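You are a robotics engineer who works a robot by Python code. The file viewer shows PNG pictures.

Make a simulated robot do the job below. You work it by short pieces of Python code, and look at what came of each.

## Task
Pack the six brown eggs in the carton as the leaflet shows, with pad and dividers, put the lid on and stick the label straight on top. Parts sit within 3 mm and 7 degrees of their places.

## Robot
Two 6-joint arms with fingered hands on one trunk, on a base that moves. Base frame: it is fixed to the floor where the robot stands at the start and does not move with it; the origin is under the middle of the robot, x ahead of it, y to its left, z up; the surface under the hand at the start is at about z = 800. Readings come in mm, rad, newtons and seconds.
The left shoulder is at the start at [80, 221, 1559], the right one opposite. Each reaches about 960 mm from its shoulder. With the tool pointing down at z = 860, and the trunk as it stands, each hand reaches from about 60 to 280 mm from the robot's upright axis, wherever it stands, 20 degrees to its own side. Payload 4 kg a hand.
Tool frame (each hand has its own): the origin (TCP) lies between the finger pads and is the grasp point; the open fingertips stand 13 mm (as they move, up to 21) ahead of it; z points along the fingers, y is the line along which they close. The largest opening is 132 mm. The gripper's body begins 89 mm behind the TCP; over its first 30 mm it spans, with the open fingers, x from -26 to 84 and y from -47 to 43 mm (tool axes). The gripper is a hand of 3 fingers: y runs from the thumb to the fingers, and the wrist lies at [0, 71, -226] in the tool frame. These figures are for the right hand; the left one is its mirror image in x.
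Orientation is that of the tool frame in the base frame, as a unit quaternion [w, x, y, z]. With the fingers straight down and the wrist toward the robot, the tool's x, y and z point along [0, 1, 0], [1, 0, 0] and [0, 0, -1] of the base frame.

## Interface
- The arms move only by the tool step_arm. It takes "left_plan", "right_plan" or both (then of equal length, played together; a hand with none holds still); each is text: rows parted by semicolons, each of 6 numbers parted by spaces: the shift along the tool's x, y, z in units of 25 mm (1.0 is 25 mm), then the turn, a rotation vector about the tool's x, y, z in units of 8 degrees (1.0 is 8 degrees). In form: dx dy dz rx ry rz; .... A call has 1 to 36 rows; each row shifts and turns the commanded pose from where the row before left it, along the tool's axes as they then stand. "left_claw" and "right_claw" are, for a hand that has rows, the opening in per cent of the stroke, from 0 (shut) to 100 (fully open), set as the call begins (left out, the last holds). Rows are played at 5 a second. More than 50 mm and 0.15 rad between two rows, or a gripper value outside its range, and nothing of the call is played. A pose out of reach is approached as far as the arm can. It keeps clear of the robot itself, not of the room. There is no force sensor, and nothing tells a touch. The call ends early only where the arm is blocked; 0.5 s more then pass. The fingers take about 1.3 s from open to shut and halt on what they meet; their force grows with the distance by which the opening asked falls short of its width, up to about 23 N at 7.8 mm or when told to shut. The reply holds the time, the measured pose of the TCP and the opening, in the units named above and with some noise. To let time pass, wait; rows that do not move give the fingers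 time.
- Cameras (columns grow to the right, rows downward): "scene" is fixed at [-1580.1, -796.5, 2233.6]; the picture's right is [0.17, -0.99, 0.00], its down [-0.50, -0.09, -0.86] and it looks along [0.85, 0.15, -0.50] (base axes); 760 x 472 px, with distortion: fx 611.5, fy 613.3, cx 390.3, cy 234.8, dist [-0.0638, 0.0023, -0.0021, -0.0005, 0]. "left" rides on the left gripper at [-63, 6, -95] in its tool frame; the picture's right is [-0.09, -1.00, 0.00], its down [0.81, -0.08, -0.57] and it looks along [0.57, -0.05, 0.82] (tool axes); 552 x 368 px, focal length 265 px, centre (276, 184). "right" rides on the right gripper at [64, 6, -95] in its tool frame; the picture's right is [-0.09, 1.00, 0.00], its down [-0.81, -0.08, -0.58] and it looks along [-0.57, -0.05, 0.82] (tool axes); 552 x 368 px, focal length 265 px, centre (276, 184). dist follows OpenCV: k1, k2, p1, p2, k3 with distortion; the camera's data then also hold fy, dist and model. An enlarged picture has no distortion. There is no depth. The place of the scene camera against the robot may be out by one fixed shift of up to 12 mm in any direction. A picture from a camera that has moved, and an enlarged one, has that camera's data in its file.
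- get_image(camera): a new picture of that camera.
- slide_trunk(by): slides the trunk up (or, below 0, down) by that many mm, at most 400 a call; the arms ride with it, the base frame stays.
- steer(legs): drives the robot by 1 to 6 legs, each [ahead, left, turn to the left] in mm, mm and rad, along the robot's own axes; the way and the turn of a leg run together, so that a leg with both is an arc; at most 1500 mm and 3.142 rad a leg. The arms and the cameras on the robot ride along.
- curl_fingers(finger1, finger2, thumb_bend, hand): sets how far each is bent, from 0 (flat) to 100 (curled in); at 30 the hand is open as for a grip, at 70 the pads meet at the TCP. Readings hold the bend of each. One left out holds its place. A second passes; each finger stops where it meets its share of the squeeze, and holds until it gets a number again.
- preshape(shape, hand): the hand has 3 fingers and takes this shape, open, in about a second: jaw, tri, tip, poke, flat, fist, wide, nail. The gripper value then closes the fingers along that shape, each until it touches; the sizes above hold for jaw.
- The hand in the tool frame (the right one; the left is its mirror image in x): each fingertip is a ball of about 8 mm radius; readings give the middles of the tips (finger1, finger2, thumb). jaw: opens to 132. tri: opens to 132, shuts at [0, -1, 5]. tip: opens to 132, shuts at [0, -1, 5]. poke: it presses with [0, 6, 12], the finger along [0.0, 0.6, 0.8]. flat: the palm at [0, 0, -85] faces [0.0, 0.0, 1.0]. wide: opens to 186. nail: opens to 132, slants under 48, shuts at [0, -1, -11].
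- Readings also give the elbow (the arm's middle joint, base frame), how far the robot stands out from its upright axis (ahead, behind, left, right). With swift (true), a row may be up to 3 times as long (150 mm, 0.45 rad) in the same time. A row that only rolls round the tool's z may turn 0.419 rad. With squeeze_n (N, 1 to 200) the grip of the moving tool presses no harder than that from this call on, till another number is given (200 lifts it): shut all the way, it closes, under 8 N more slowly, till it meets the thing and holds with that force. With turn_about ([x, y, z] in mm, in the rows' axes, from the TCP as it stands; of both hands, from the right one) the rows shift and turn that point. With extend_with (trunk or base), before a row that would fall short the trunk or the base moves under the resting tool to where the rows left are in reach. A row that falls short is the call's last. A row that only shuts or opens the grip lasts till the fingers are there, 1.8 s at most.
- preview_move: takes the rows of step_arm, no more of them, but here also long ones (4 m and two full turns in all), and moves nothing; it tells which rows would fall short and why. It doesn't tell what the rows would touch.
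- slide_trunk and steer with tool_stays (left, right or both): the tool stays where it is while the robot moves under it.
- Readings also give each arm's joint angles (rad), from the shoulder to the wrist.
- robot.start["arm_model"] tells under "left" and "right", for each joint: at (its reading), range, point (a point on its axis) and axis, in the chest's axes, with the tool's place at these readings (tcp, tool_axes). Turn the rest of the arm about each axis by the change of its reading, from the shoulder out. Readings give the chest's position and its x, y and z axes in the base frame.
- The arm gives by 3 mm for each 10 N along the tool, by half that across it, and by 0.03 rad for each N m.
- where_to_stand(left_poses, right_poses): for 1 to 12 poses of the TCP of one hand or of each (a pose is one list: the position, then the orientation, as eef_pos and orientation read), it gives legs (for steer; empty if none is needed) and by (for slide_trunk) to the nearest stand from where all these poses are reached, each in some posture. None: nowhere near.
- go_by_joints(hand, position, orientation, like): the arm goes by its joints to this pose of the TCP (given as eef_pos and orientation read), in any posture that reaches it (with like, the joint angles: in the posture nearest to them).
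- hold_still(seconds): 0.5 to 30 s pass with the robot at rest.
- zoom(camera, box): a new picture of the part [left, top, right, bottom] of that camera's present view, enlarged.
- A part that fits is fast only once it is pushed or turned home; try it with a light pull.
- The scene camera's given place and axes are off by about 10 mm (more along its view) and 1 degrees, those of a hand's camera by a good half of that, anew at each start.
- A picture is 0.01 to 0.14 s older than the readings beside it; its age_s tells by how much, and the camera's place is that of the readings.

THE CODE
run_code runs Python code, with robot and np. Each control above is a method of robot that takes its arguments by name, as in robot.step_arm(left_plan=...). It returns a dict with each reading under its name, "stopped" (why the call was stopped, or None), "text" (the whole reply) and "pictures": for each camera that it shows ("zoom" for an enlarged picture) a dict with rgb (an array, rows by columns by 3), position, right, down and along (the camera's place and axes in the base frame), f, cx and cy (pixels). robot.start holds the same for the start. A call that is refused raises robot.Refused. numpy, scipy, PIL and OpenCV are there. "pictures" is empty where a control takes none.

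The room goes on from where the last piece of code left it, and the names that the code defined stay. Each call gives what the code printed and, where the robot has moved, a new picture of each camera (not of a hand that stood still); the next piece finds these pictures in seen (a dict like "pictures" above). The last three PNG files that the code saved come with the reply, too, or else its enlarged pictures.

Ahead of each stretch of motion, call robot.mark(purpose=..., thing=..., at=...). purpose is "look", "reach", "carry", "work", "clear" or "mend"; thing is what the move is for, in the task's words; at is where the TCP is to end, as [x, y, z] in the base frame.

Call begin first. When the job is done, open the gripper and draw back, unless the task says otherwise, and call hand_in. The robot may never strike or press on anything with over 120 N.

Request:
begin()

```text
The code runs in /workdir/runs/start0.
time_s: 0.0
left_eef_pos: [560.4, -97.9, 1004.6]
left_orientation: [-0.001, 0.707, 0.707, 0.001]
left_gripper_width: 131.7
left_shape: jaw
left_bend: [30.0, 30.0, 30.0]
left_fingertips: [[-12.3, 73.8, 5.4], [11.9, 74.0, 5.3], [-0.5, -74.5, 4.3]]
left_joint angles: [-0.527, 0.838, 0.0, 0.536, 0.358, -1.974, 0.565]
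left_elbow: [341.9, 69.8, 1334.5]
right_eef_pos: [600.0, -221.2, 942.3]
right_orientation: [-0.001, 0.707, 0.707, 0.0]
right_gripper_width: 131.8
right_shape: jaw
right_bend: [30.0, 30.0, 30.0]
right_fingertips: [[12.1, 74.1, 4.8], [-12.8, 74.4, 4.5], [-0.3, -75.1, 4.2]]
right_joint angles: [0.0, 0.679, 0.0, 0.646, 0.0, -2.021, 0.0]
right_elbow: [345.4, -219.8, 1291.5]
trunk travel left (down, up): [-811.0, 29.0]
robot x, y, heading: [-1.0, 3.4, 0.004]
stands out: [726.0, 290.0, 317.0, 294.0]
chest position: [5.7, -1.8, 1558.4]
chest axes: [[1.0, 0.0, -0.0035], [0.0, 1.0, 0.0009], [0.0035, -0.0009, 1.0]]
at 0 s; pictures: scene, right, left
```

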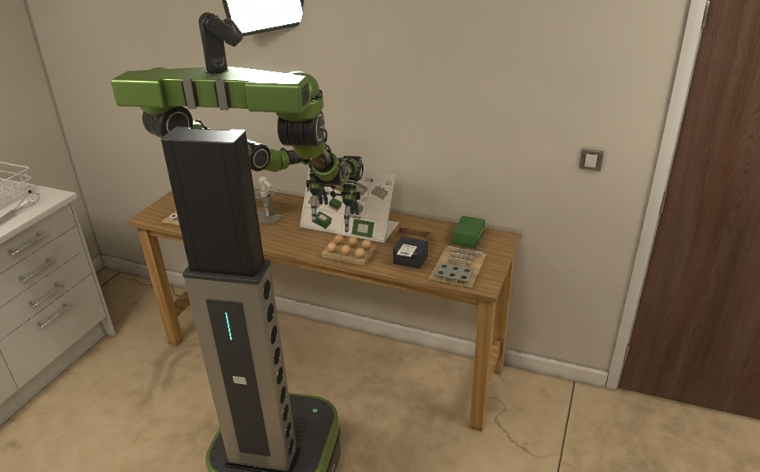

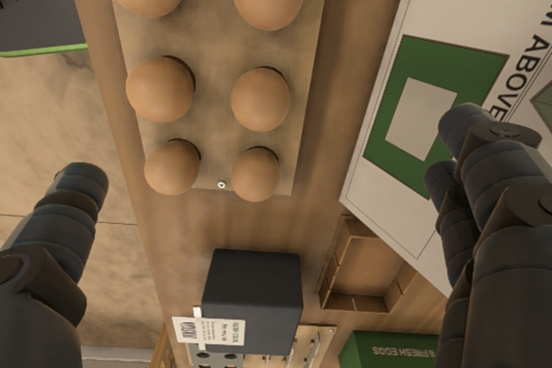

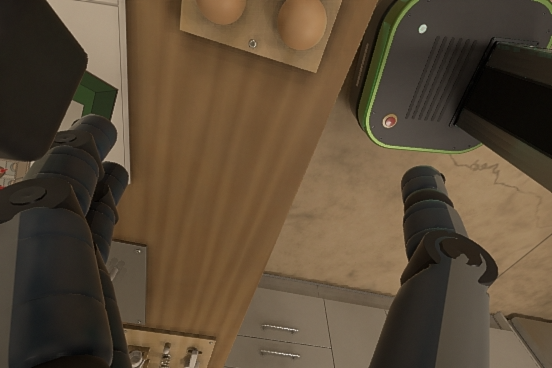

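```python
from PIL import Image
import cv2, json
print(robot.start.keys())
print(robot.start['arm_model'])
for k,v in robot.start['pictures'].items():
    print(k,{a:b for a,b in v.items() if a!='rgb'})
r=robot.zoom(camera='scene',box=[295,165,415,245])
r=robot.zoom(camera='scene',box=[380,205,500,295])
r=robot.zoom(camera='scene',box=[310,215,430,285])
print(r['text'])
```

```text
dict_keys(['stopped', 'text', 'time_s', 'left_eef_pos', 'left_orientation', 'left_gripper_width', 'left_shape', 'left_bend', 'left_fingertips', 'left_joint angles', 'left_elbow', 'right_eef_pos', 'right_orientation', 'right_gripper_width', 'right_shape', 'right_bend', 'right_fingertips', 'right_joint angles', 'right_elbow', 'trunk travel left (down, up)', 'robot x, y, heading', 'stands out', 'chest position', 'chest axes', 'pictures', 'arm_model'])
{'left': {'at': [-0.52709, 0.83706, 0.0, 0.53547, 0.35744, -1.97379, 0.56531], 'range': [[-1.8675, 1.8675], [-1.15192, 2.16421], [0.0, 0.0], [0.03491, 2.56563], [-2.86234, 2.86234], [-2.00713, 2.00713], [-3.00197, 3.00197]], 'point': [[74.2, 222.4, 103.8], [74.5, 222.3, 0.2], [147.0, 180.2, -74.8], [338.0, 69.2, -221.7], [424.4, 18.9, -280.1], [621.7, -95.8, -325.1], [577.0, -95.8, -378.9]], 'axis': [[-0.0035, 0.0009, 1.0], [-0.5031, -0.8642, -0.001], [0.0, 0.0, 0.0], [-0.5031, -0.8642, -0.001], [-0.848, 0.4934, 0.1934], [-0.413, -0.844, 0.3423], [0.6382, 0.0, 0.7699]], 'slides': [False, False, False, False, False, False, False], 'tcp': [552.3, -95.9, -551.1], 'tool_axes': [[0.0006, 1.0, -0.0005], [1.0, -0.0006, 0.006], [0.006, -0.0005, -1.0]]}, 'right': {'at': [0.0, 0.67823, 0.0, 0.64664, 0.0, -2.02074, 0.0], 'range': [[-1.8675, 1.8675], [-1.15192, 2.16421], [0.0, 0.0], [0.03491, 2.56563], [-2.86234, 2.86234], [-2.00713, 2.00713], [-3.00197, 3.00197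]], 'point': [[74.2, -219.3, 104.2], [74.5, -219.4, 0.6], [145.4, -219.5, -86.7], [340.3, -219.6, -266.7], [437.4, -219.7, -329.8], [663.2, -219.7, -385.6], [618.5, -219.8, -439.5]], 'axis': [[0.0035, -0.0009, -1.0], [0.0, -1.0, 0.0009], [0.0, 0.0, 0.0], [0.0, -1.0, 0.0009], [0.9708, -0.0002, -0.2401], [0.0, -1.0, 0.001], [-0.6384, -0.0008, -0.7697]], 'slides': [False, False, False, False, False, False, False], 'tcp': [593.8, -220.0, -611.6], 'tool_axes': [[0.0, 1.0, -0.001], [1.0, 0.0, 0.0058], [0.0058, -0.001, -1.0]]}}
scene {'position': array([-1580.1,  -796.5,  2233.6]), 'right': array([ 0.1711, -0.9853,  0.    ]), 'down': array([-0.4966, -0.0862, -0.8637]), 'along': array([ 0.851 ,  0.1478, -0.504 ]), 'f': 611.5, 'cx': 390.3, 'cy': 234.8, 'fy': 613.3, 'dist': array([-0.0638,  0.0023, -0.0021, -0.0005,  0.    ]), 'model': 'radial', 'age_s': 0.085}
right {'position': array([ 605.2, -159.4, 1037.7]), 'right': array([ 9.956e-01, -9.410e-02, -5.000e-04]), 'down': array([-0.0767, -0.8146,  0.5749]), 'along': array([-0.0544, -0.5723, -0.8182]), 'f': 264.7, 'cx': 276.0, 'cy': 184.0, 'age_s': 0.109}
left {'position': array([ 564.6, -162. , 1098.7]), 'right': array([-0.9959, -0.0914,  0.001 ]), 'down': array([-0.0742,  0.8144,  0.5755]), 'along': array([-0.0534,  0.573 , -0.8179]), 'f': 264.7, 'cx': 276.0, 'cy': 184.0, 'age_s': 0.082}
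6.32 times; it has an f, cx and cy of its own
at 0 s; pictures: 002_zoom.png, 003_zoom.png, 004_zoom.png
```

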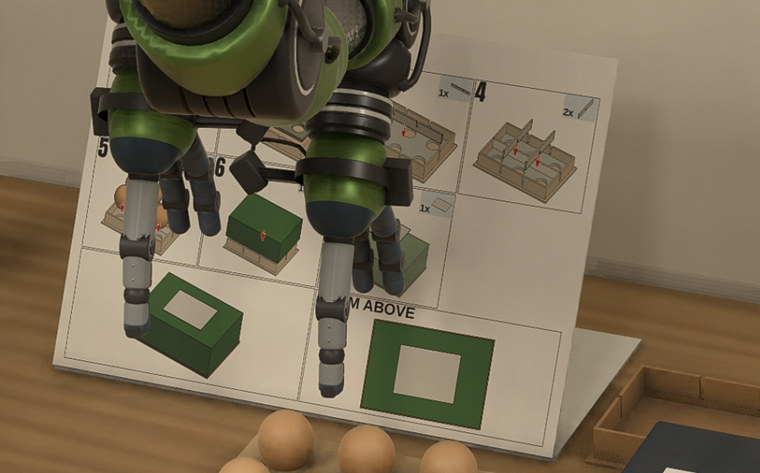

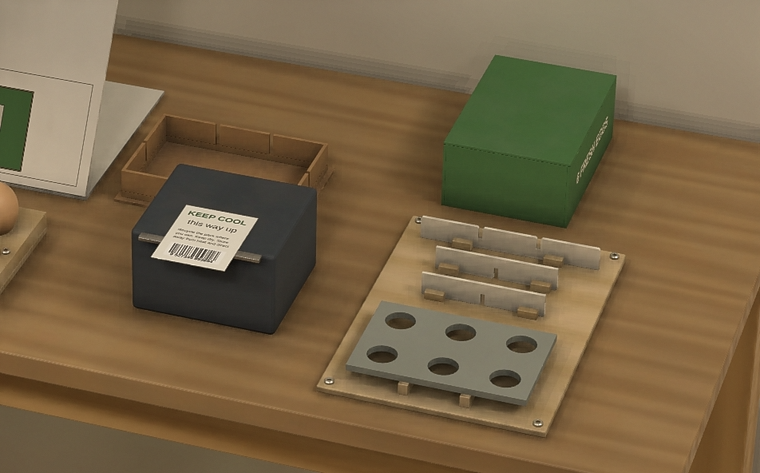

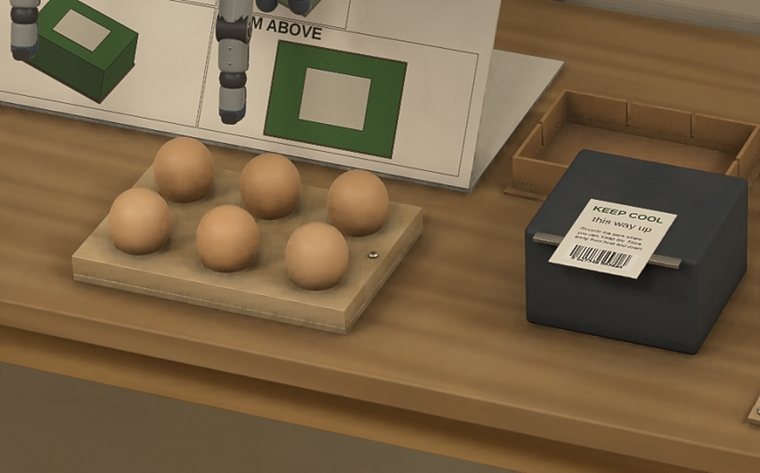

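```python
import os
print(os.getcwd(), os.listdir('.'))
r=robot.zoom(camera='scene',box=[420,235,500,290])
print({a:b for a,b in r['pictures']['zoom'].items() if a!='rgb'})
r=robot.zoom(camera='scene',box=[385,210,455,270])
r=robot.zoom(camera='scene',box=[130,165,330,275])
```

```text
/workdir/runs/start0 ['now.json', '.link', '.new', '.mark', '.shown', 'printed.txt', 'pics']
{'position': array([-1580.1,  -796.5,  2233.6]), 'right': array([ 0.1711, -0.9853,  0.    ]), 'down': array([-0.4966, -0.0862, -0.8637]), 'along': array([ 0.851 ,  0.1478, -0.504 ]), 'f': 5243.4, 'cx': -219.5, 'cy': -1.5, 'age_s': 0.085}
at 0 s; pictures: 005_zoom.png, 006_zoom.png, 007_zoom.png
```

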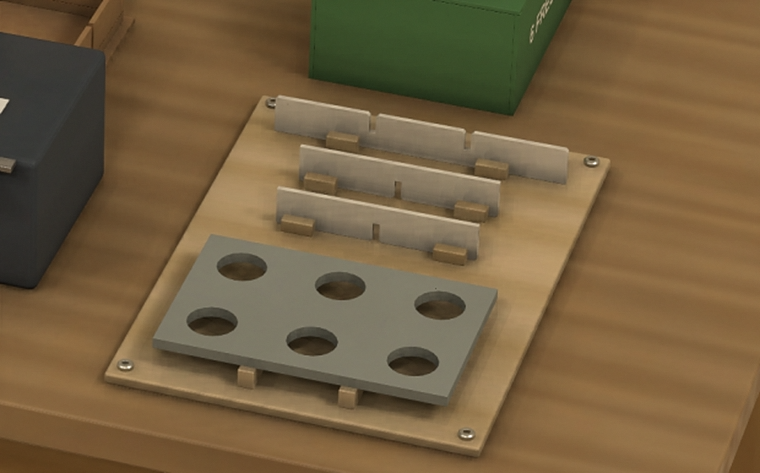

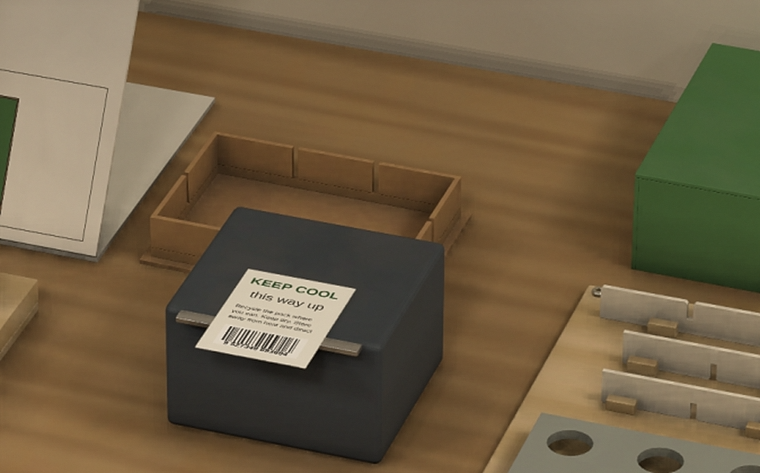

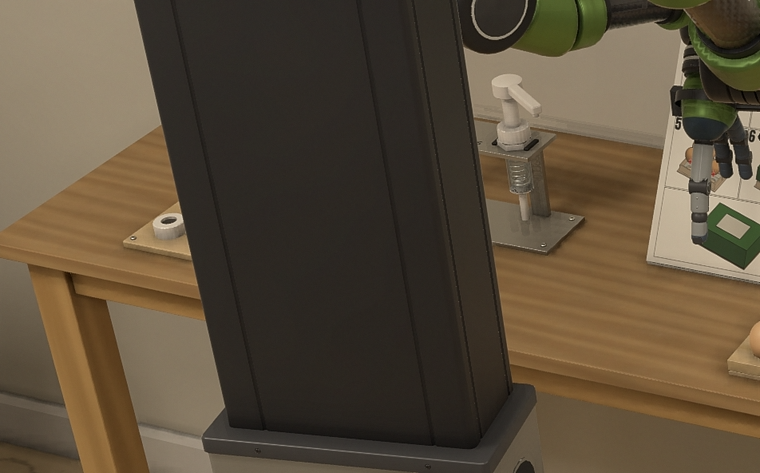

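```python
r=robot.zoom(camera='right',box=[140,230,460,368])
r=robot.zoom(camera='right',box=[300,180,460,340])
r=robot.zoom(camera='left',box=[0,0,200,220])
```

```text
at 0 s; pictures: 008_zoom.png, 009_zoom.png, 010_zoom.png
```

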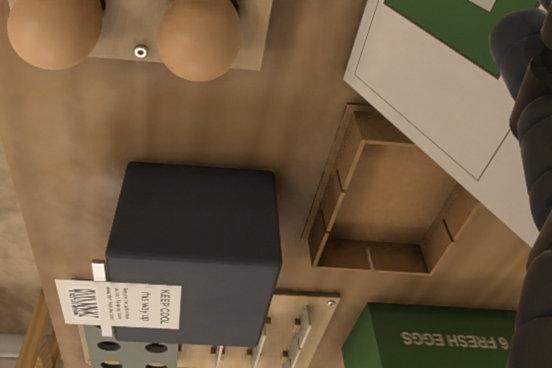

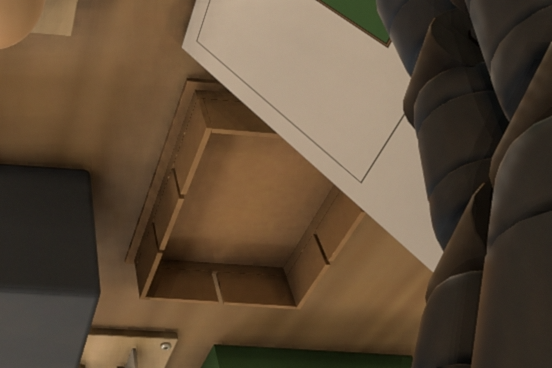

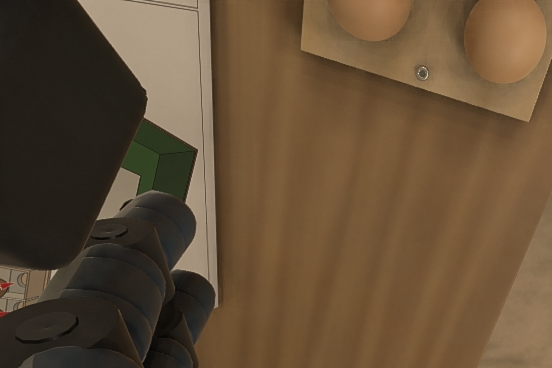

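```python
from scipy.spatial.transform import Rotation as Rot
np.set_printoptions(precision=1,suppress=True,linewidth=150)
def ray(p,u,v):
    x=(u-p['cx'])/p['f']; y=(v-p['cy'])/p.get('fy',p['f'])
    if 'dist' in p and p['dist'] is not None:
        K=np.eye(3)
        xy=cv2.undistortPoints(np.array([[[x,y]]],float),K,np.array(p['dist'],float))[0,0]; x,y=xy
    d=np.array(p['along'])+x*np.array(p['right'])+y*np.array(p['down'])
    return np.array(p['position'],float), d/np.linalg.norm(d)
def bp(p,u,v,z):
    o,d=ray(p,u,v); return o+d*(z-o[2])/d[2]
def proj(p,P):
    d=np.array(P,float)-np.array(p['position']); z=d@np.array(p['along'])
    return np.array([p['cx']+p['f']*(d@np.array(p['right']))/z, p['cy']+p.get('fy',p['f'])*(d@np.array(p['down']))/z]).T
def tri(obs):
    A=np.zeros((3,3));b=np.zeros(3);rs=[]
    for p,u,v in obs:
        o,d=ray(p,u,v);M=np.eye(3)-np.outer(d,d);A+=M;b+=M@o;rs.append((o,M))
    X=np.linalg.solve(A,b)
    return X,[round(float(np.linalg.norm(M@(X-o))),1) for o,M in rs]
def Z(cam,box):
    return robot.zoom(camera=cam,box=list(box))['pictures']['zoom']
z5=Z('scene',[420,235,500,290]); z6=Z('scene',[385,210,455,270]); z3=Z('scene',[380,205,500,295]); z4=Z('scene',[310,215,430,285]); z2=Z('scene',[295,165,415,245])
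z8=Z('right',[140,230,460,368]); z9=Z('right',[300,180,460,340])
R0=robot.start['pictures']['right'];L0=robot.start['pictures']['left'];S0=robot.start['pictures']['scene']
print('egg-plate screw', tri([(z4,373,255),(R0,221,185)]))
print('carton near-right top', tri([(z6,460,177),(z9,298,306)]))
print('board corner screw', tri([(z5,272,103),(z9,166,347)]))
for n,(p,u,v,z) in dict(b1=(z5,105,378,806),b2=(z5,479,451,806),b3=(z5,610,160,806),b4=(z5,264,96,806),
   pad1=(z5,153,340,825),pad2=(z5,448,397,825),pad3=(z5,497,289,825),pad4=(z5,211,235,825),
   c1=(z6,151,215,830),c2=(z6,218,133,830),c3=(z6,461,177,830),
   lidb1=(z3,442,204,800),lidb2=(z3,567,226,800),lidt1=(z3,443,145,865),lidt2=(z3,571,166,865),lidt3=(z3,617,75,865),lidt4=(z3,495,55,865),
   disp1=(z6,168,422,800),disp2=(z6,380,463,800),disp3=(z6,442,363,800),
   lf1=(z2,53,366,800),lf2=(z2,555,457,800),lf3=(z2,641,339,800),
   ep1=(z4,73,280,800),ep2=(z4,347,334,800),ep3=(z4,423,228,800)).items():
    print(n,bp(p,u,v,z))
print('table',bp(S0,128,221,800),bp(S0,496,299,800),bp(S0,521,235,800))
```

```text
egg-plate screw (array([ 554.2, -311.7,  854.5]), [25.4, 25.4])
carton near-right top (array([ 750.4, -561.2,  851.2]), [28.6, 28.6])
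board corner screw (array([ 671.8, -645.1,  832.7]), [28.6, 28.6])
b1 [ 500.5 -593.4  806. ]
b2 [ 470.3 -774.   806. ]
b3 [ 741.2 -825.4  806. ]
b4 [ 773.9 -644.6  806. ]
pad1 [ 508.7 -615.   825. ]
pad2 [ 484.8 -757.4  825. ]
pad3 [ 581.5 -775.1  825. ]
pad4 [ 606. -633.  825.]
c1 [ 768.3 -391.9  830. ]
c2 [ 869.1 -414.7  830. ]
c3 [ 842.1 -562.1  830. ]
lidb1 [ 807.5 -665.9  800. ]
lidb2 [ 789.4 -774.2  800. ]
lidt1 [ 796.5 -664.4  865. ]
lidt2 [ 779.7 -773.5  865. ]
lidt3 [ 946.4 -805.4  865. ]
lidt4 [ 965.1 -696.5  865. ]
disp1 [ 600.8 -430.3  800. ]
disp2 [ 580.3 -549.6  800. ]
disp3 [ 686.3 -570.5  800. ]
lf1 [839.4  61.3 800. ]
lf2 [ 768.6 -361.8  800. ]
lf3 [ 964.3 -397.3  800. ]
ep1 [ 599.4 -112.   800. ]
ep2 [ 564.9 -313.1  800. ]
ep3 [ 708.4 -337.7  800. ]
table [750.3 910.6 800. ] [ 416.8 -874.   800. ] [ 942.5 -977.   800. ]
at 0 s; pictures: 015_zoom.png, 016_zoom.png, 017_zoom.png
```

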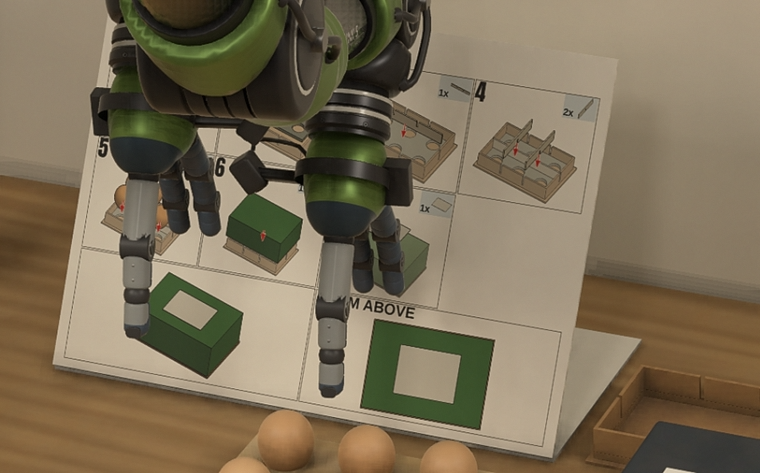

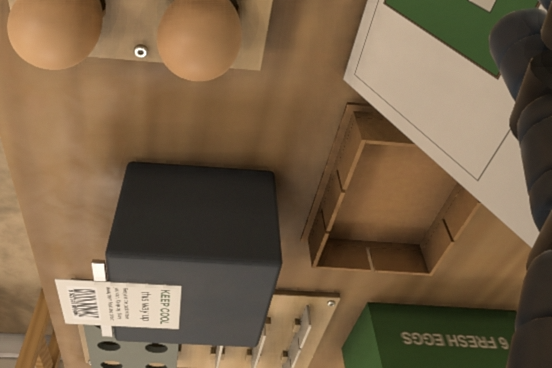

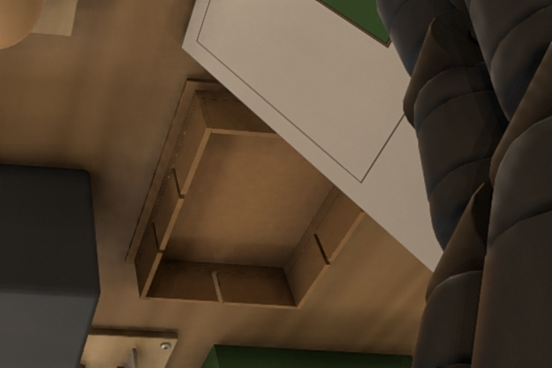

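```python
def Rq(q): return Rot.from_quat([q[1],q[2],q[3],q[0]]).as_matrix()
def qR(R):
    q=Rot.from_matrix(R).as_quat(); return [float(q[3]),float(q[0]),float(q[1]),float(q[2])]
st=robot.start
def tips(s,h):
    return np.array(s[h+'_eef_pos'])+np.array(s[h+'_fingertips'])@Rq(s[h+'_orientation']).T
for h in ('left','right'):
    for t in tips(st,h): print(h,t,proj(z2,t))
for n,(u,v,z) in dict(ep_screw=(221,185,820),ep_c=(291,195,820)).items(): print(n,bp(R0,u,v,z))
print(tri([(L0,252,44),(R0,221,185)]))
print(bp(L0,252,44,820), bp(L0,317,72,820), bp(L0,180,30,820))
print(bp(z9,298,306,830),bp(z9,141,297,830),bp(z9,197,92,830))
print(bp(z9,166,347,806))
```

```text
left [ 634.2 -110.2  999.2] [176.8 283.8]
left [634.4 -86.  999.3] [144.4 280.7]
left [ 485.9  -98.4 1000.3] [102.2 381.7]
right [ 674.1 -209.1  937.4] [326.6 343.4]
right [ 674.4 -234.   937.7] [359.7 345.7]
right [ 524.9 -221.5  938.2] [294.1 446.4]
ep_screw [ 535.4 -307.7  820. ]
ep_c [ 604.9 -327.   820. ]
(array([ 585.5, -159.8, 1025.9]), [17.7, 17.7])
[ 583.5 -124.6  820. ] [ 518.3 -105.7  820. ] [ 649.4 -130.   820. ]
[ 734.6 -549.1  830. ] [ 635.5 -529.3  830. ] [ 660.5 -358.   830. ]
[ 658.2 -643.9  806. ]
at 0 s; pictures: none, as the robot has not moved
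```

```python
from scipy.optimize import least_squares
def fixcam(p,x):
    q=dict(p); Rr=Rot.from_rotvec(x[:3]).as_matrix()
    for k in ('right','down','along'): q[k]=Rr@np.array(p[k])
    q['position']=np.array(p['position'])+x[3:6]; return q
TL=tips(st,'left');TR=tips(st,'right')
sobs=[(z2,TL[0],(210,225)),(z2,TL[1],(177,224)),(z2,TL[2],(135,327)),(z2,TR[0],(362,282)),(z2,TR[1],(392,285)),(z2,TR[2],(330,387))]
def fit_scene(sobs):
    def f(x):
        r=[(proj(fixcam(p,x),P)-uv)/2 for p,P,uv in sobs]
        return np.r_[np.ravel(r),x[:3]/0.015,x[3:]/10]
    s=least_squares(f,np.zeros(6)); return s.x,s.fun
xs,fun=fit_scene(sobs); print(np.degrees(xs[:3]),xs[3:],fun)
F=lambda p: fixcam(p,xs)
print('egg-plate screw', tri([(F(z4),373,255),(R0,221,185)]))
print('carton far-right top', tri([(F(z6),460,177),(z9,298,306)]))
print('board corner screw', tri([(F(z5),272,103),(z9,166,347)]))
for n,(p,u,v,z) in dict(b1=(z5,105,378,806),b2=(z5,479,451,806),b3=(z5,610,160,806),b4=(z5,264,96,806),
   pad1=(z5,153,340,825),pad2=(z5,448,397,825),pad3=(z5,497,289,825),pad4=(z5,211,235,825),
   c1=(z6,151,215,830),c2=(z6,218,133,830),c3=(z6,461,177,830),
   lidb1=(z3,442,204,800),lidb2=(z3,567,226,800),lidt1=(z3,443,145,865),lidt2=(z3,571,166,865),lidt3=(z3,617,75,865),lidt4=(z3,495,55,865),
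   disp1=(z6,168,422,800),disp2=(z6,380,463,800),disp3=(z6,442,363,800),
   lf1=(z2,53,366,800),lf2=(z2,555,457,800),lf3=(z2,641,339,800),
   ep1=(z4,73,280,800),ep2=(z4,347,334,800),ep3=(z4,423,228,800)).items():
    print(n,bp(F(p),u,v,z))
print('table',bp(F(S0),128,221,800),bp(F(S0),496,299,800),bp(F(S0),521,235,800))
print('leg',bp(F(S0),478,428,0),bp(F(S0),175,344,0))
AM=st['arm_model']
def fk(h,q,full=False):
    m=AM[h]; R=np.eye(3); t=np.zeros(3); pts=[]
    for i in range(7):
        a=np.array(m['axis'][i]); p=np.array(m['point'][i])
        pts.append(R@p+t)
        if np.linalg.norm(a)<.5: continue
        Ri=Rot.from_rotvec(a/np.linalg.norm(a)*(q[i]-m['at'][i])).as_matrix()
        t=t+R@(p-Ri@p); R=R@Ri
    P=R@np.array(m['tcp'])+t; Rt=R@np.array(m['tool_axes']).T
    return (P,Rt,pts) if full else (P,Rt)
print(fk('right',st['right_joint angles']))
```

```text
[0.9 1.2 0. ] [ 3.   0.2 -0.7] [-0.3  0.5 -0.  -0.3  0.8 -0.9 -0.9  0.7  0.7  0.1 -0.3 -0.   1.   1.4  0.   0.3  0.  -0.1]
egg-plate screw (array([ 538.1, -307.1,  825.4]), [2.9, 2.9])
carton far-right top (array([ 733.9, -546.7,  831.5]), [0.3, 0.3])
board corner screw (array([ 656.9, -631.7,  811.9]), [0.0, 0.0])
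b1 [ 416.4 -576.2  806. ]
b2 [ 384.3 -751.8  806. ]
b3 [ 637.6 -801.4  806. ]
b4 [ 672.2 -626.4  806. ]
pad1 [ 423.3 -597.6  825. ]
pad2 [ 397.8 -736.   825. ]
pad3 [ 488.5 -753.2  825. ]
pad4 [ 514.5 -615.3  825. ]
c1 [ 672.1 -381.4  830. ]
c2 [ 765.9 -404.   830. ]
c3 [ 737.1 -547.   830. ]
lidb1 [ 703.4 -647.   800. ]
lidb2 [ 684.  -751.8  800. ]
lidt1 [ 690.9 -646.7  865. ]
lidt2 [ 672.6 -752.2  865. ]
lidt3 [ 826.8 -782.9  865. ]
lidt4 [ 846.9 -678.   865. ]
disp1 [ 514.4 -417.3  800. ]
disp2 [ 492.6 -533.5  800. ]
disp3 [ 591.9 -554.2  800. ]
lf1 [750.1  62.5 800. ]
lf2 [ 673.8 -351.2  800. ]
lf3 [ 856.2 -386.9  800. ]
ep1 [ 519.8 -105.4  800. ]
ep2 [ 483.  -302.4  800. ]
ep3 [ 617.8 -327.4  800. ]
table [685.5 906.8 800. ] [ 332.  -848.8  800. ] [ 821.8 -947.2  800. ]
leg [ 395.4 -824.2    0. ] [721.5 855.5   0. ]
(array([ 594. , -220. , -611.3]), array([[ 0.,  1.,  0.],
       [ 1., -0., -0.],
       [-0.,  0., -1.]]))
at 0 s; pictures: none, as the robot has not moved
```

```python
TH=np.radians(-11.4)
def Rz(a): return Rot.from_rotvec([0,0,a]).as_matrix()
def T2B(p): return Rz(TH)@np.array(p,float)
def B2T(p): return Rz(-TH)@np.array(p,float)
RD=np.array([[0,1,0],[1,0,0],[0,0,-1.]]).T
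def Rdown(yaw_deg): return Rz(TH+np.radians(yaw_deg))@RD
IDX=[0,1,3,4,5,6]
def ik_all(h,P,R,chest,Rc,seeds=None):
    Pl=Rc.T@(np.array(P)-chest); Rl=Rc.T@R
    rng=np.array(AM[h]['range'])[IDX]
    def f(x):
        q=np.zeros(7);q[IDX]=x
        p,r=fk(h,q); return np.r_[(p-Pl)/200,Rot.from_matrix(r@Rl.T).as_rotvec()]
    out=[]
    for s in (seeds or [[0,.7,.7,0,-1.5,0],[0,.7,.7,1,-1.2,-1.5],[0,.7,.7,-1,-1.2,1.5],[0,.7,.7,2,1.2,1.5],[0,.7,.7,-2,1.2,-1.5]]):
        s=np.array(s,float); 
        if len(s)==7: s=s[IDX]
        so=least_squares(f,np.clip(s,rng[:,0]+1e-3,rng[:,1]-1e-3),bounds=(rng[:,0],rng[:,1]),max_nfev=40)
        if so.cost<1e-6:
            q=np.zeros(7);q[IDX]=so.x
            if not any(np.abs(q-o).max()<.05 for o in out): out.append(q)
    return out
def margin(h,q):
    rng=np.array(AM[h]['range'])[IDX]; x=np.array(q)[IDX]
    return float(np.min(np.minimum(x-rng[:,0],rng[:,1]-x)))
poses=[('right','pad',(580,-571,820),0),('right','padup',(580,-571,950),0),('right','div1',(740,-571,830),0),('right','div3',(660,-571,830),0),('right','cart0',(783,-315,810),0),('right','cart0up',(783,-315,930),0),
('right','cart90',(783,-315,825),90),('right','cart-90',(783,-315,825),-90),('right','lid90',(886,-550,850),90),('right','lid-90',(886,-550,850),-90),
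('left','egg',(570,-40,850),0),('left','egg2',(630,-160,850),0),('left','cart0',(783,-315,830),0),('left','cart45',(808,-266,830),45),('left','cart-45',(808,-364,830),-45),('left','cart-90',(783,-315,830),-90)]
import time
t=time.time()
for Ur,Vr,zc in [(200,-330,1450),(250,-330,1480),(280,-330,1520)]:
    ch=T2B([Ur+6,Vr,zc]);Rc=Rz(TH)
    print(Ur,Vr,zc,[(n,[round(margin(h,q),2) for q in ik_all(h,T2B(p),Rdown(y),ch,Rc,seeds=[[0,.7,.7,0,-1.5,0]])]) for h,n,p,y in poses])
print(time.time()-t)
```

```text
200 -330 1450 [('pad', []), ('padup', []), ('div1', []), ('div3', []), ('cart0', []), ('cart0up', []), ('cart90', [0.35]), ('cart-90', [0.73]), ('lid90', [0.42]), ('lid-90', [0.42]), ('egg', []), ('egg2', []), ('cart0', []), ('cart45', [0.3]), ('cart-45', []), ('cart-90', [0.3])]
250 -330 1480 [('pad', []), ('padup', []), ('div1', []), ('div3', []), ('cart0', []), ('cart0up', []), ('cart90', [0.3]), ('cart-90', [0.76]), ('lid90', [0.52]), ('lid-90', [0.52]), ('egg', []), ('egg2', []), ('cart0', [0.1]), ('cart45', [0.26]), ('cart-45', []), ('cart-90', [0.26])]
280 -330 1520 [('pad', []), ('padup', []), ('div1', []), ('div3', []), ('cart0', []), ('cart0up', []), ('cart90', [0.37]), ('cart-90', [0.85]), ('lid90', [0.57]), ('lid-90', [0.57]), ('egg', []), ('egg2', []), ('cart0', [0.2]), ('cart45', [0.34]), ('cart-45', []), ('cart-90', [0.33])]
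3.5023374557495117
at 0 s; pictures: none, as the robot has not moved
```

```python
def _prep(h):
    m=AM[h]; q0=np.array(m['at']).copy(); q0[0]=0; q0[4]=0;q0[6]=0
    P,R,pts=fk(h,q0,True)
    W=pts[5]; Pw,Rw,_=fk(h,m['at'],True)
    wt=Rw.T@(np.array(m['point'][5])-Pw); a7=Rw.T@np.array(m['axis'][6])
    return dict(sh=pts[1],el=pts[3],W=W,wt=wt,a7=a7,q0=q0,R=R)
PR={h:_prep(h) for h in ('left','right')}
def wrap(a): return (a+np.pi)%(2*np.pi)-np.pi
def axes_at(h,q):
    m=AM[h];R=np.eye(3);ax=[]
    for i in range(7):
        a=np.array(m['axis'][i]); n=np.linalg.norm(a)
        ax.append(R@a/(n if n>.5 else 1))
        if n>.5: R=R@Rot.from_rotvec(a/n*(q[i]-m['at'][i])).as_matrix()
    return ax
for h in PR: PR[h]['ax']=axes_at(h,PR[h]['q0'])
def Ry(a): c,s=np.cos(a),np.sin(a); return np.array([[c,0,s],[0,1,0],[-s,0,c]])
def Rzz(a): c,s=np.cos(a),np.sin(a); return np.array([[c,-s,0],[s,c,0],[0,0,1]])
def ika(h,P,R,chest,Rc):
    g=PR[h];Pl=Rc.T@(np.array(P)-chest); Rl=Rc.T@R
    W=Pl+Rl@g['wt']; d=W-g['sh']; yaw=np.arctan2(d[1],d[0]); r=np.hypot(d[0],d[1])
    u=g['el']-g['sh'];v=g['W']-g['el'];L1=np.hypot(u[0],u[2]);L2=np.hypot(v[0],v[2])
    D=np.hypot(r,d[2])
    if D>L1+L2-.01: return []
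    line=np.arctan2(-d[2],r); a1=line+np.arccos((L1**2+D*D-L2**2)/(2*L1*D)); a2=line-np.arccos((L2**2+D*D-L1**2)/(2*L2*D))
    p1=np.arctan2(-u[2],u[0]);p2=np.arctan2(-v[2],v[0])
    q=g['q0'].copy(); q[0]=yaw*np.sign(g['ax'][0][2]); q[1]+=-(a1-p1); q[3]+=-((a2-p2)-(a1-p1))
    Rf=Rzz(yaw)@Ry(a2-p2); a5=g['ax'][4]; a6=g['ax'][5]; a7=g['ax'][6]
    M=Rf.T@Rl@g['R'].T; t=M@a7
    e1=a5;e2=a6-a5*(a6@a5);e2/=np.linalg.norm(e2);e3=np.cross(e2,e1)
    b0=np.arctan2(a7@e3,a7@e1); out=[]
    for sg in (-1,1):
        b=sg*np.arccos(np.clip(t@e1,-1,1)); qq=q.copy(); qq[5]+=b-b0
        w=e1*np.cos(b)+e3*np.sin(b); wp=w-e1*(w@e1); tp=t-e1*(t@e1)
        qq[4]=np.arctan2(np.cross(wp,tp)@e1,wp@tp)
        N=(Rot.from_rotvec(e1*qq[4])*Rot.from_rotvec(e2*(b-b0))).as_matrix().T@M
        qq[6]=Rot.from_matrix(N).as_rotvec()@a7; out.append(qq)
    return out
ch0=np.array(st['chest position']);Rc0=np.array(st['chest axes']).T
np.set_printoptions(precision=2)
for h in PR: print(ika(h,st[h+'_eef_pos'],Rq(st[h+'_orientation']),ch0,Rc0), st[h+'_joint angles'])
def best(h,p,R,Ur,Vr,zc,hd=0):
    s=ika(h,T2B(p),R,T2B([Ur+6,Vr,zc]),Rz(TH+np.radians(hd)))
    return max([margin(h,q) for q in s],default=-9)
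for Ur,Vr in [(200,-250),(250,-330),(250,-200),(250,-450),(180,-400)]:
  print(Ur,Vr)
  for zc in (1400,1460,1520,1580):
    print(' ',zc,' '.join('%s:%.2f'%(n,best(h,p,Rdown(y),Ur,Vr,zc)) for h,n,p,y in poses))
```

```text
[array([-0.52,  0.88,  0.  ,  0.44,  0.35, -1.93,  0.55]), array([-0.52,  0.88,  0.  ,  0.44, -2.79,  1.93, -2.59])] [-0.527, 0.838, 0.0, 0.536, 0.358, -1.974, 0.565]
[array([ 0.  ,  0.71,  0.  ,  0.59,  0.  , -1.99, -0.  ]), array([ 0.  ,  0.71,  0.  ,  0.59, -3.14,  1.99,  3.14])] [0.0, 0.679, 0.0, 0.646, 0.0, -2.021, 0.0]
200 -250
  1400 pad:-0.40 padup:-0.75 div1:-0.29 div3:-0.39 cart0:-0.07 cart0up:-0.44 cart90:0.17 cart-90:0.48 lid90:0.49 lid-90:0.39 egg:-0.52 egg2:-0.44 cart0:-9.00 cart45:0.26 cart-45:-9.00 cart-90:0.21
  1460 pad:-0.23 padup:-0.59 div1:-0.09 div3:-0.21 cart0:-9.00 cart0up:-0.28 cart90:0.33 cart-90:0.63 lid90:0.37 lid-90:-9.00 egg:-0.35 egg2:-0.27 cart0:-9.00 cart45:-9.00 cart-45:-9.00 cart-90:-9.00
  1520 pad:-0.05 padup:-0.42 div1:0.19 div3:-0.02 cart0:-9.00 cart0up:-0.07 cart90:-9.00 cart-90:0.73 lid90:-9.00 lid-90:-9.00 egg:-0.17 egg2:-0.09 cart0:-9.00 cart45:-9.00 cart-45:-9.00 cart-90:-9.00
  1580 pad:0.16 padup:-0.25 div1:-9.00 div3:0.23 cart0:-9.00 cart0up:-9.00 cart90:-9.00 cart-90:-9.00 lid90:-9.00 lid-90:-9.00 egg:0.02 egg2:0.11 cart0:-9.00 cart45:-9.00 cart-45:-9.00 cart-90:-9.00
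250 -330
  1400 pad:-0.43 padup:-0.82 div1:-0.39 div3:-0.45 cart0:-0.10 cart0up:-0.43 cart90:0.06 cart-90:0.57 lid90:0.31 lid-90:0.31 egg:-0.50 egg2:-0.51 cart0:-0.20 cart45:0.04 cart-45:-0.08 cart-90:0.04
  1460 pad:-0.26 padup:-0.64 div1:-0.21 div3:-0.28 cart0:0.17 cart0up:-0.28 cart90:0.23 cart-90:0.71 lid90:0.46 lid-90:0.46 egg:-0.33 egg2:-0.34 cart0:0.01 cart45:0.20 cart-45:-9.00 cart-90:0.20
  1520 pad:-0.08 padup:-0.46 div1:-0.00 div3:-0.09 cart0:-9.00 cart0up:-0.10 cart90:0.27 cart-90:0.87 lid90:0.43 lid-90:0.43 egg:-0.15 egg2:-0.16 cart0:-9.00 cart45:0.43 cart-45:-9.00 cart-90:0.42
  1580 pad:0.11 padup:-0.29 div1:0.29 div3:0.11 cart0:-9.00 cart0up:0.17 cart90:-9.00 cart-90:0.42 lid90:-9.00 lid-90:-9.00 egg:0.02 egg2:0.03 cart0:-9.00 cart45:-9.00 cart-45:-9.00 cart-90:-9.00
250 -200
  1400 pad:-0.35 padup:-0.68 div1:-0.32 div3:-0.38 cart0:-0.24 cart0up:-0.57 cart90:0.12 cart-90:0.38 lid90:0.45 lid-90:0.23 egg:-0.50 egg2:-0.40 cart0:0.07 cart45:0.24 cart-45:-9.00 cart-90:0.12
  1460 pad:-0.18 padup:-0.53 div1:-0.14 div3:-0.21 cart0:-0.03 cart0up:-0.41 cart90:0.26 cart-90:0.51 lid90:0.61 lid-90:0.41 egg:-0.33 egg2:-0.24 cart0:-9.00 cart45:0.44 cart-45:-9.00 cart-90:-9.00
  1520 pad:-0.01 padup:-0.37 div1:0.07 div3:-0.03 cart0:0.19 cart0up:-0.24 cart90:0.43 cart-90:0.66 lid90:0.45 lid-90:-9.00 egg:-0.16 egg2:-0.07 cart0:-9.00 cart45:-9.00 cart-45:-9.00 cart-90:-9.00
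  1580 pad:0.18 padup:-0.21 div1:-9.00 div3:0.19 cart0:-9.00 cart0up:-0.03 cart90:0.34 cart-90:0.69 lid90:-9.00 lid-90:-9.00 egg:0.02 egg2:0.12 cart0:-9.00 cart45:-9.00 cart-45:-9.00 cart-90:-9.00
250 -450
  1400 pad:-0.39 padup:-0.76 div1:-0.36 div3:-0.42 cart0:-9.00 cart0up:-0.22 cart90:0.19 cart-90:0.75 lid90:0.23 lid-90:0.44 egg:-0.38 egg2:-0.50 cart0:-0.31 cart45:-0.10 cart-45:-0.19 cart-90:0.12
  1460 pad:-0.22 padup:-0.59 div1:-0.18 div3:-0.25 cart0:-9.00 cart0up:-0.04 cart90:-9.00 cart-90:0.91 lid90:0.41 lid-90:0.59 egg:-0.23 egg2:-0.33 cart0:-0.12 cart45:0.06 cart-45:0.02 cart-90:0.26
  1520 pad:-0.05 padup:-0.42 div1:0.03 div3:-0.07 cart0:-9.00 cart0up:-9.00 cart90:-9.00 cart-90:0.50 lid90:-9.00 lid-90:0.47 egg:-0.06 egg2:-0.16 cart0:0.14 cart45:0.29 cart-45:-9.00 cart-90:0.42
  1580 pad:0.14 padup:-0.25 div1:0.35 div3:0.14 cart0:-9.00 cart0up:-9.00 cart90:-9.00 cart-90:-9.00 lid90:-9.00 lid-90:-9.00 egg:0.11 egg2:0.03 cart0:-9.00 cart45:-9.00 cart-45:-9.00 cart-90:0.52
180 -400
  1400 pad:-0.42 padup:-0.79 div1:-0.28 div3:-0.39 cart0:-9.00 cart0up:-0.12 cart90:-9.00 cart-90:0.74 lid90:0.34 lid-90:0.55 egg:-0.45 egg2:-0.49 cart0:-0.09 cart45:0.09 cart-45:-9.00 cart-90:0.20
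  1460 pad:-0.24 padup:-0.62 div1:-0.07 div3:-0.22 cart0:-9.00 cart0up:-9.00 cart90:-9.00 cart-90:0.61 lid90:-9.00 lid-90:-9.00 egg:-0.28 egg2:-0.31 cart0:-9.00 cart45:-9.00 cart-45:-9.00 cart-90:0.37
  1520 pad:-0.06 padup:-0.45 div1:-9.00 div3:-0.02 cart0:-9.00 cart0up:-9.00 cart90:-9.00 cart-90:-9.00 lid90:-9.00 lid-90:-9.00 egg:-0.11 egg2:-0.13 cart0:-9.00 cart45:-9.00 cart-45:-9.00 cart-90:-9.00
  1580 pad:0.15 padup:-0.27 div1:-9.00 div3:0.26 cart0:-9.00 cart0up:-9.00 cart90:-9.00 cart-90:-9.00 lid90:-9.00 lid-90:-9.00 egg:0.08 egg2:0.08 cart0:-9.00 cart45:-9.00 cart-45:-9.00 cart-90:-9.00
at 0 s; pictures: none, as the robot has not moved
```

```python
def bestA(h,p,R,Ur,Vr,zc,hd=0):
    s=ika(h,T2B(p),R,T2B([Ur+6,Vr,zc]),Rz(TH+np.radians(hd)))
    return s[0] if s else None
P2=[('pad',(580,-571,820),-180),('padup',(580,-571,950),-180),('div1',(740,-571,830),-180),('cart',(783,-315,810),-180),('cartup',(783,-315,950),-180),('x1',(783,-291,825),-90),('x2up',(783,-340,950),-90),
('lid',(886,-550,850),-90),('egg1',(570,-40,850),-135),('egg1up',(570,-40,950),-135),('egg2',(630,-160,850),-135),('c1',(808,-266,835),-135),('c6up',(758,-364,950),-135)]
for Ur,Vr,zc in [(250,10,1400),(250,10,1330),(280,-30,1380)]:
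    print(Ur,Vr,zc)
    for n,p,y in P2:
        q=bestA('right',p,Rdown(y),Ur,Vr,zc)
        if q is None: print('  ',n,None); continue
        el=fk('right',q,True)[2][3]+[Ur+6,Vr,zc]
        print('  ',n,q,'m %.2f'%margin('right',q),'elbow',el.round())
print('base front',B2T(bp(L0,362,100,230)),bp(L0,362,100,230),'column',bp(L0,470,85,230))
for u,v in [(618,60),(555,457),(53,366)]:
    o,d=ray(F(z2),u,v); o=B2T(o);d=B2T(d); print(u,v,o+d*(-210-o[1])/d[1])
print('pump',[B2T(bp(F(S0),u,v,800)) for u,v in [(272,224),(283,214),(163,222)]])
```

```text
250 10 1400
   pad [ 1.11  0.05  0.    1.67  0.62 -1.41  2.03] m 0.60 elbow [ 358. -262. 1028.]
   padup [ 1.11  0.14  0.    1.96  0.62 -1.72  2.25] m 0.29 elbow [ 371. -289. 1034.]
   div1 [ 0.82  0.31  0.    1.37  0.53 -1.21  2.25] m 0.75 elbow [ 434. -319. 1055.]
   cart [ 0.27  0.03  0.    1.67  0.2  -1.03  2.83] m 0.17 elbow [ 381. -223. 1027.]
   cartup [ 0.27  0.12  0.    1.99  0.18 -1.43  2.91] m 0.09 elbow [ 411. -231. 1033.]
   x1 [ 0.32  0.26  0.    1.43  0.69 -1.87  1.39] m 0.14 elbow [ 457. -252. 1048.]
   x2up [ 0.42  0.36  0.    1.64  0.79 -2.17  1.56] m -0.16 elbow [ 486. -278. 1064.]
   lid None
   egg1 [-0.56 -0.42  0.    2.2   0.16 -1.1   2.89] m 0.11 elbow [ 230. -274. 1043.]
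   egg1up [-0.56 -0.35  0.    2.45  0.15 -1.42  2.95] m 0.05 elbow [ 255. -258. 1035.]
   egg2 [ 0.   -0.35  0.    2.15  0.49 -1.3   2.34] m 0.42 elbow [ 238. -209. 1035.]
   c1 [ 0.24  0.16  0.    1.59  0.6  -1.38  2.11] m 0.63 elbow [ 425. -233. 1036.]
   c6up [ 0.5   0.2   0.    1.88  0.68 -1.79  2.11] m 0.22 elbow [ 430. -263. 1041.]
250 10 1330
   pad [ 1.11  0.08  0.    1.85  0.62 -1.58  2.15] m 0.43 elbow [ 362. -271.  960.]
   padup [ 1.11  0.23  0.    2.07  0.65 -1.88  2.37] m 0.13 elbow [ 386. -320.  975.]
   div1 [ 0.82  0.33  0.    1.55  0.5  -1.38  2.35] m 0.62 elbow [ 439. -324.  988.]
   cart [ 0.27  0.06  0.    1.85  0.18 -1.23  2.87] m 0.13 elbow [ 389. -226.  959.]
   cartup [ 0.27  0.21  0.    2.09  0.17 -1.63  2.94] m 0.06 elbow [ 445. -241.  973.]
   x1 [ 0.32  0.28  0.    1.6   0.74 -2.02  1.53] m -0.01 elbow [ 464. -254.  981.]
   x2up [ 0.42  0.44  0.    1.75  0.89 -2.29  1.73] m -0.28 elbow [ 509. -288. 1008.]
   lid None
   egg1 [-0.56 -0.38  0.    2.38  0.15 -1.32  2.93] m 0.07 elbow [ 244. -265.  968.]
   egg1up [-0.56 -0.21  0.    2.58  0.14 -1.69  2.99] m -0.02 elbow [ 296. -232.  956.]
   egg2 [ 0.   -0.3   0.    2.32  0.48 -1.5   2.45] m 0.24 elbow [ 256. -209.  961.]
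   c1 [ 0.24  0.19  0.    1.76  0.58 -1.55  2.22] m 0.46 elbow [ 436. -236.  970.]
   c6up [ 0.5   0.29  0.    1.98  0.72 -1.94  2.25] m 0.07 elbow [ 458. -278.  982.]
280 -30 1380
   pad [ 1.14 -0.07  0.    1.87  0.63 -1.48  2.05] m 0.52 elbow [ 367. -260. 1004.]
   padup [ 1.14  0.04  0.    2.15  0.64 -1.8   2.28] m 0.21 elbow [ 384. -298. 1007.]
   div1 [ 0.81  0.17  0.    1.61  0.5  -1.3   2.32] m 0.68 elbow [ 433. -324. 1018.]
   cart [ 0.18 -0.06  0.    1.83  0.13 -1.09  2.94] m 0.07 elbow [ 376. -252. 1004.]
   cartup [ 0.18  0.05  0.    2.14  0.12 -1.5   2.99] m 0.01 elbow [ 417. -260. 1008.]
   x1 [ 0.26  0.15  0.    1.63  0.72 -1.9   1.51] m 0.11 elbow [ 452. -274. 1016.]
   x2up [ 0.36  0.28  0.    1.84  0.84 -2.21  1.69] m -0.20 elbow [ 492. -299. 1031.]
   lid [ 0.62  0.87  0.    0.53  0.57 -1.81  0.98] m 0.20 elbow [ 616. -429. 1170.]
   egg1 [-0.78 -0.41  0.    2.25  0.   -1.14  3.14] m -0.14 elbow [ 280. -331. 1022.]
   egg1up [-0.78 -0.31  0.    2.48  0.   -1.48  3.14] m -0.14 elbow [ 306. -305. 1012.]
   egg2 [-0.18 -0.42  0.    2.25  0.4  -1.26  2.52] m 0.31 elbow [ 245. -271. 1022.]
   c1 [ 0.17  0.06  0.    1.77  0.56 -1.41  2.22] m 0.60 elbow [ 423. -260. 1009.]
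   c6up [ 0.44  0.11  0.    2.06  0.68 -1.83  2.21] m 0.18 elbow [ 434. -284. 1013.]
base front [235.68 134.65 230.  ] [257.65  85.41 230.  ] column [-71.14   7.48 230.  ]
618 60 [ 875.57 -210.   1061.43]
555 457 [ 732.65 -210.    798.15]
53 366 [  42.49 -210.   1261.75]
pump [array([703.14, 346.3 , 800.  ]), array([804.49, 345.28, 800.  ]), array([543.11, 853.88, 800.  ])]
at 0 s; pictures: none, as the robot has not moved
```

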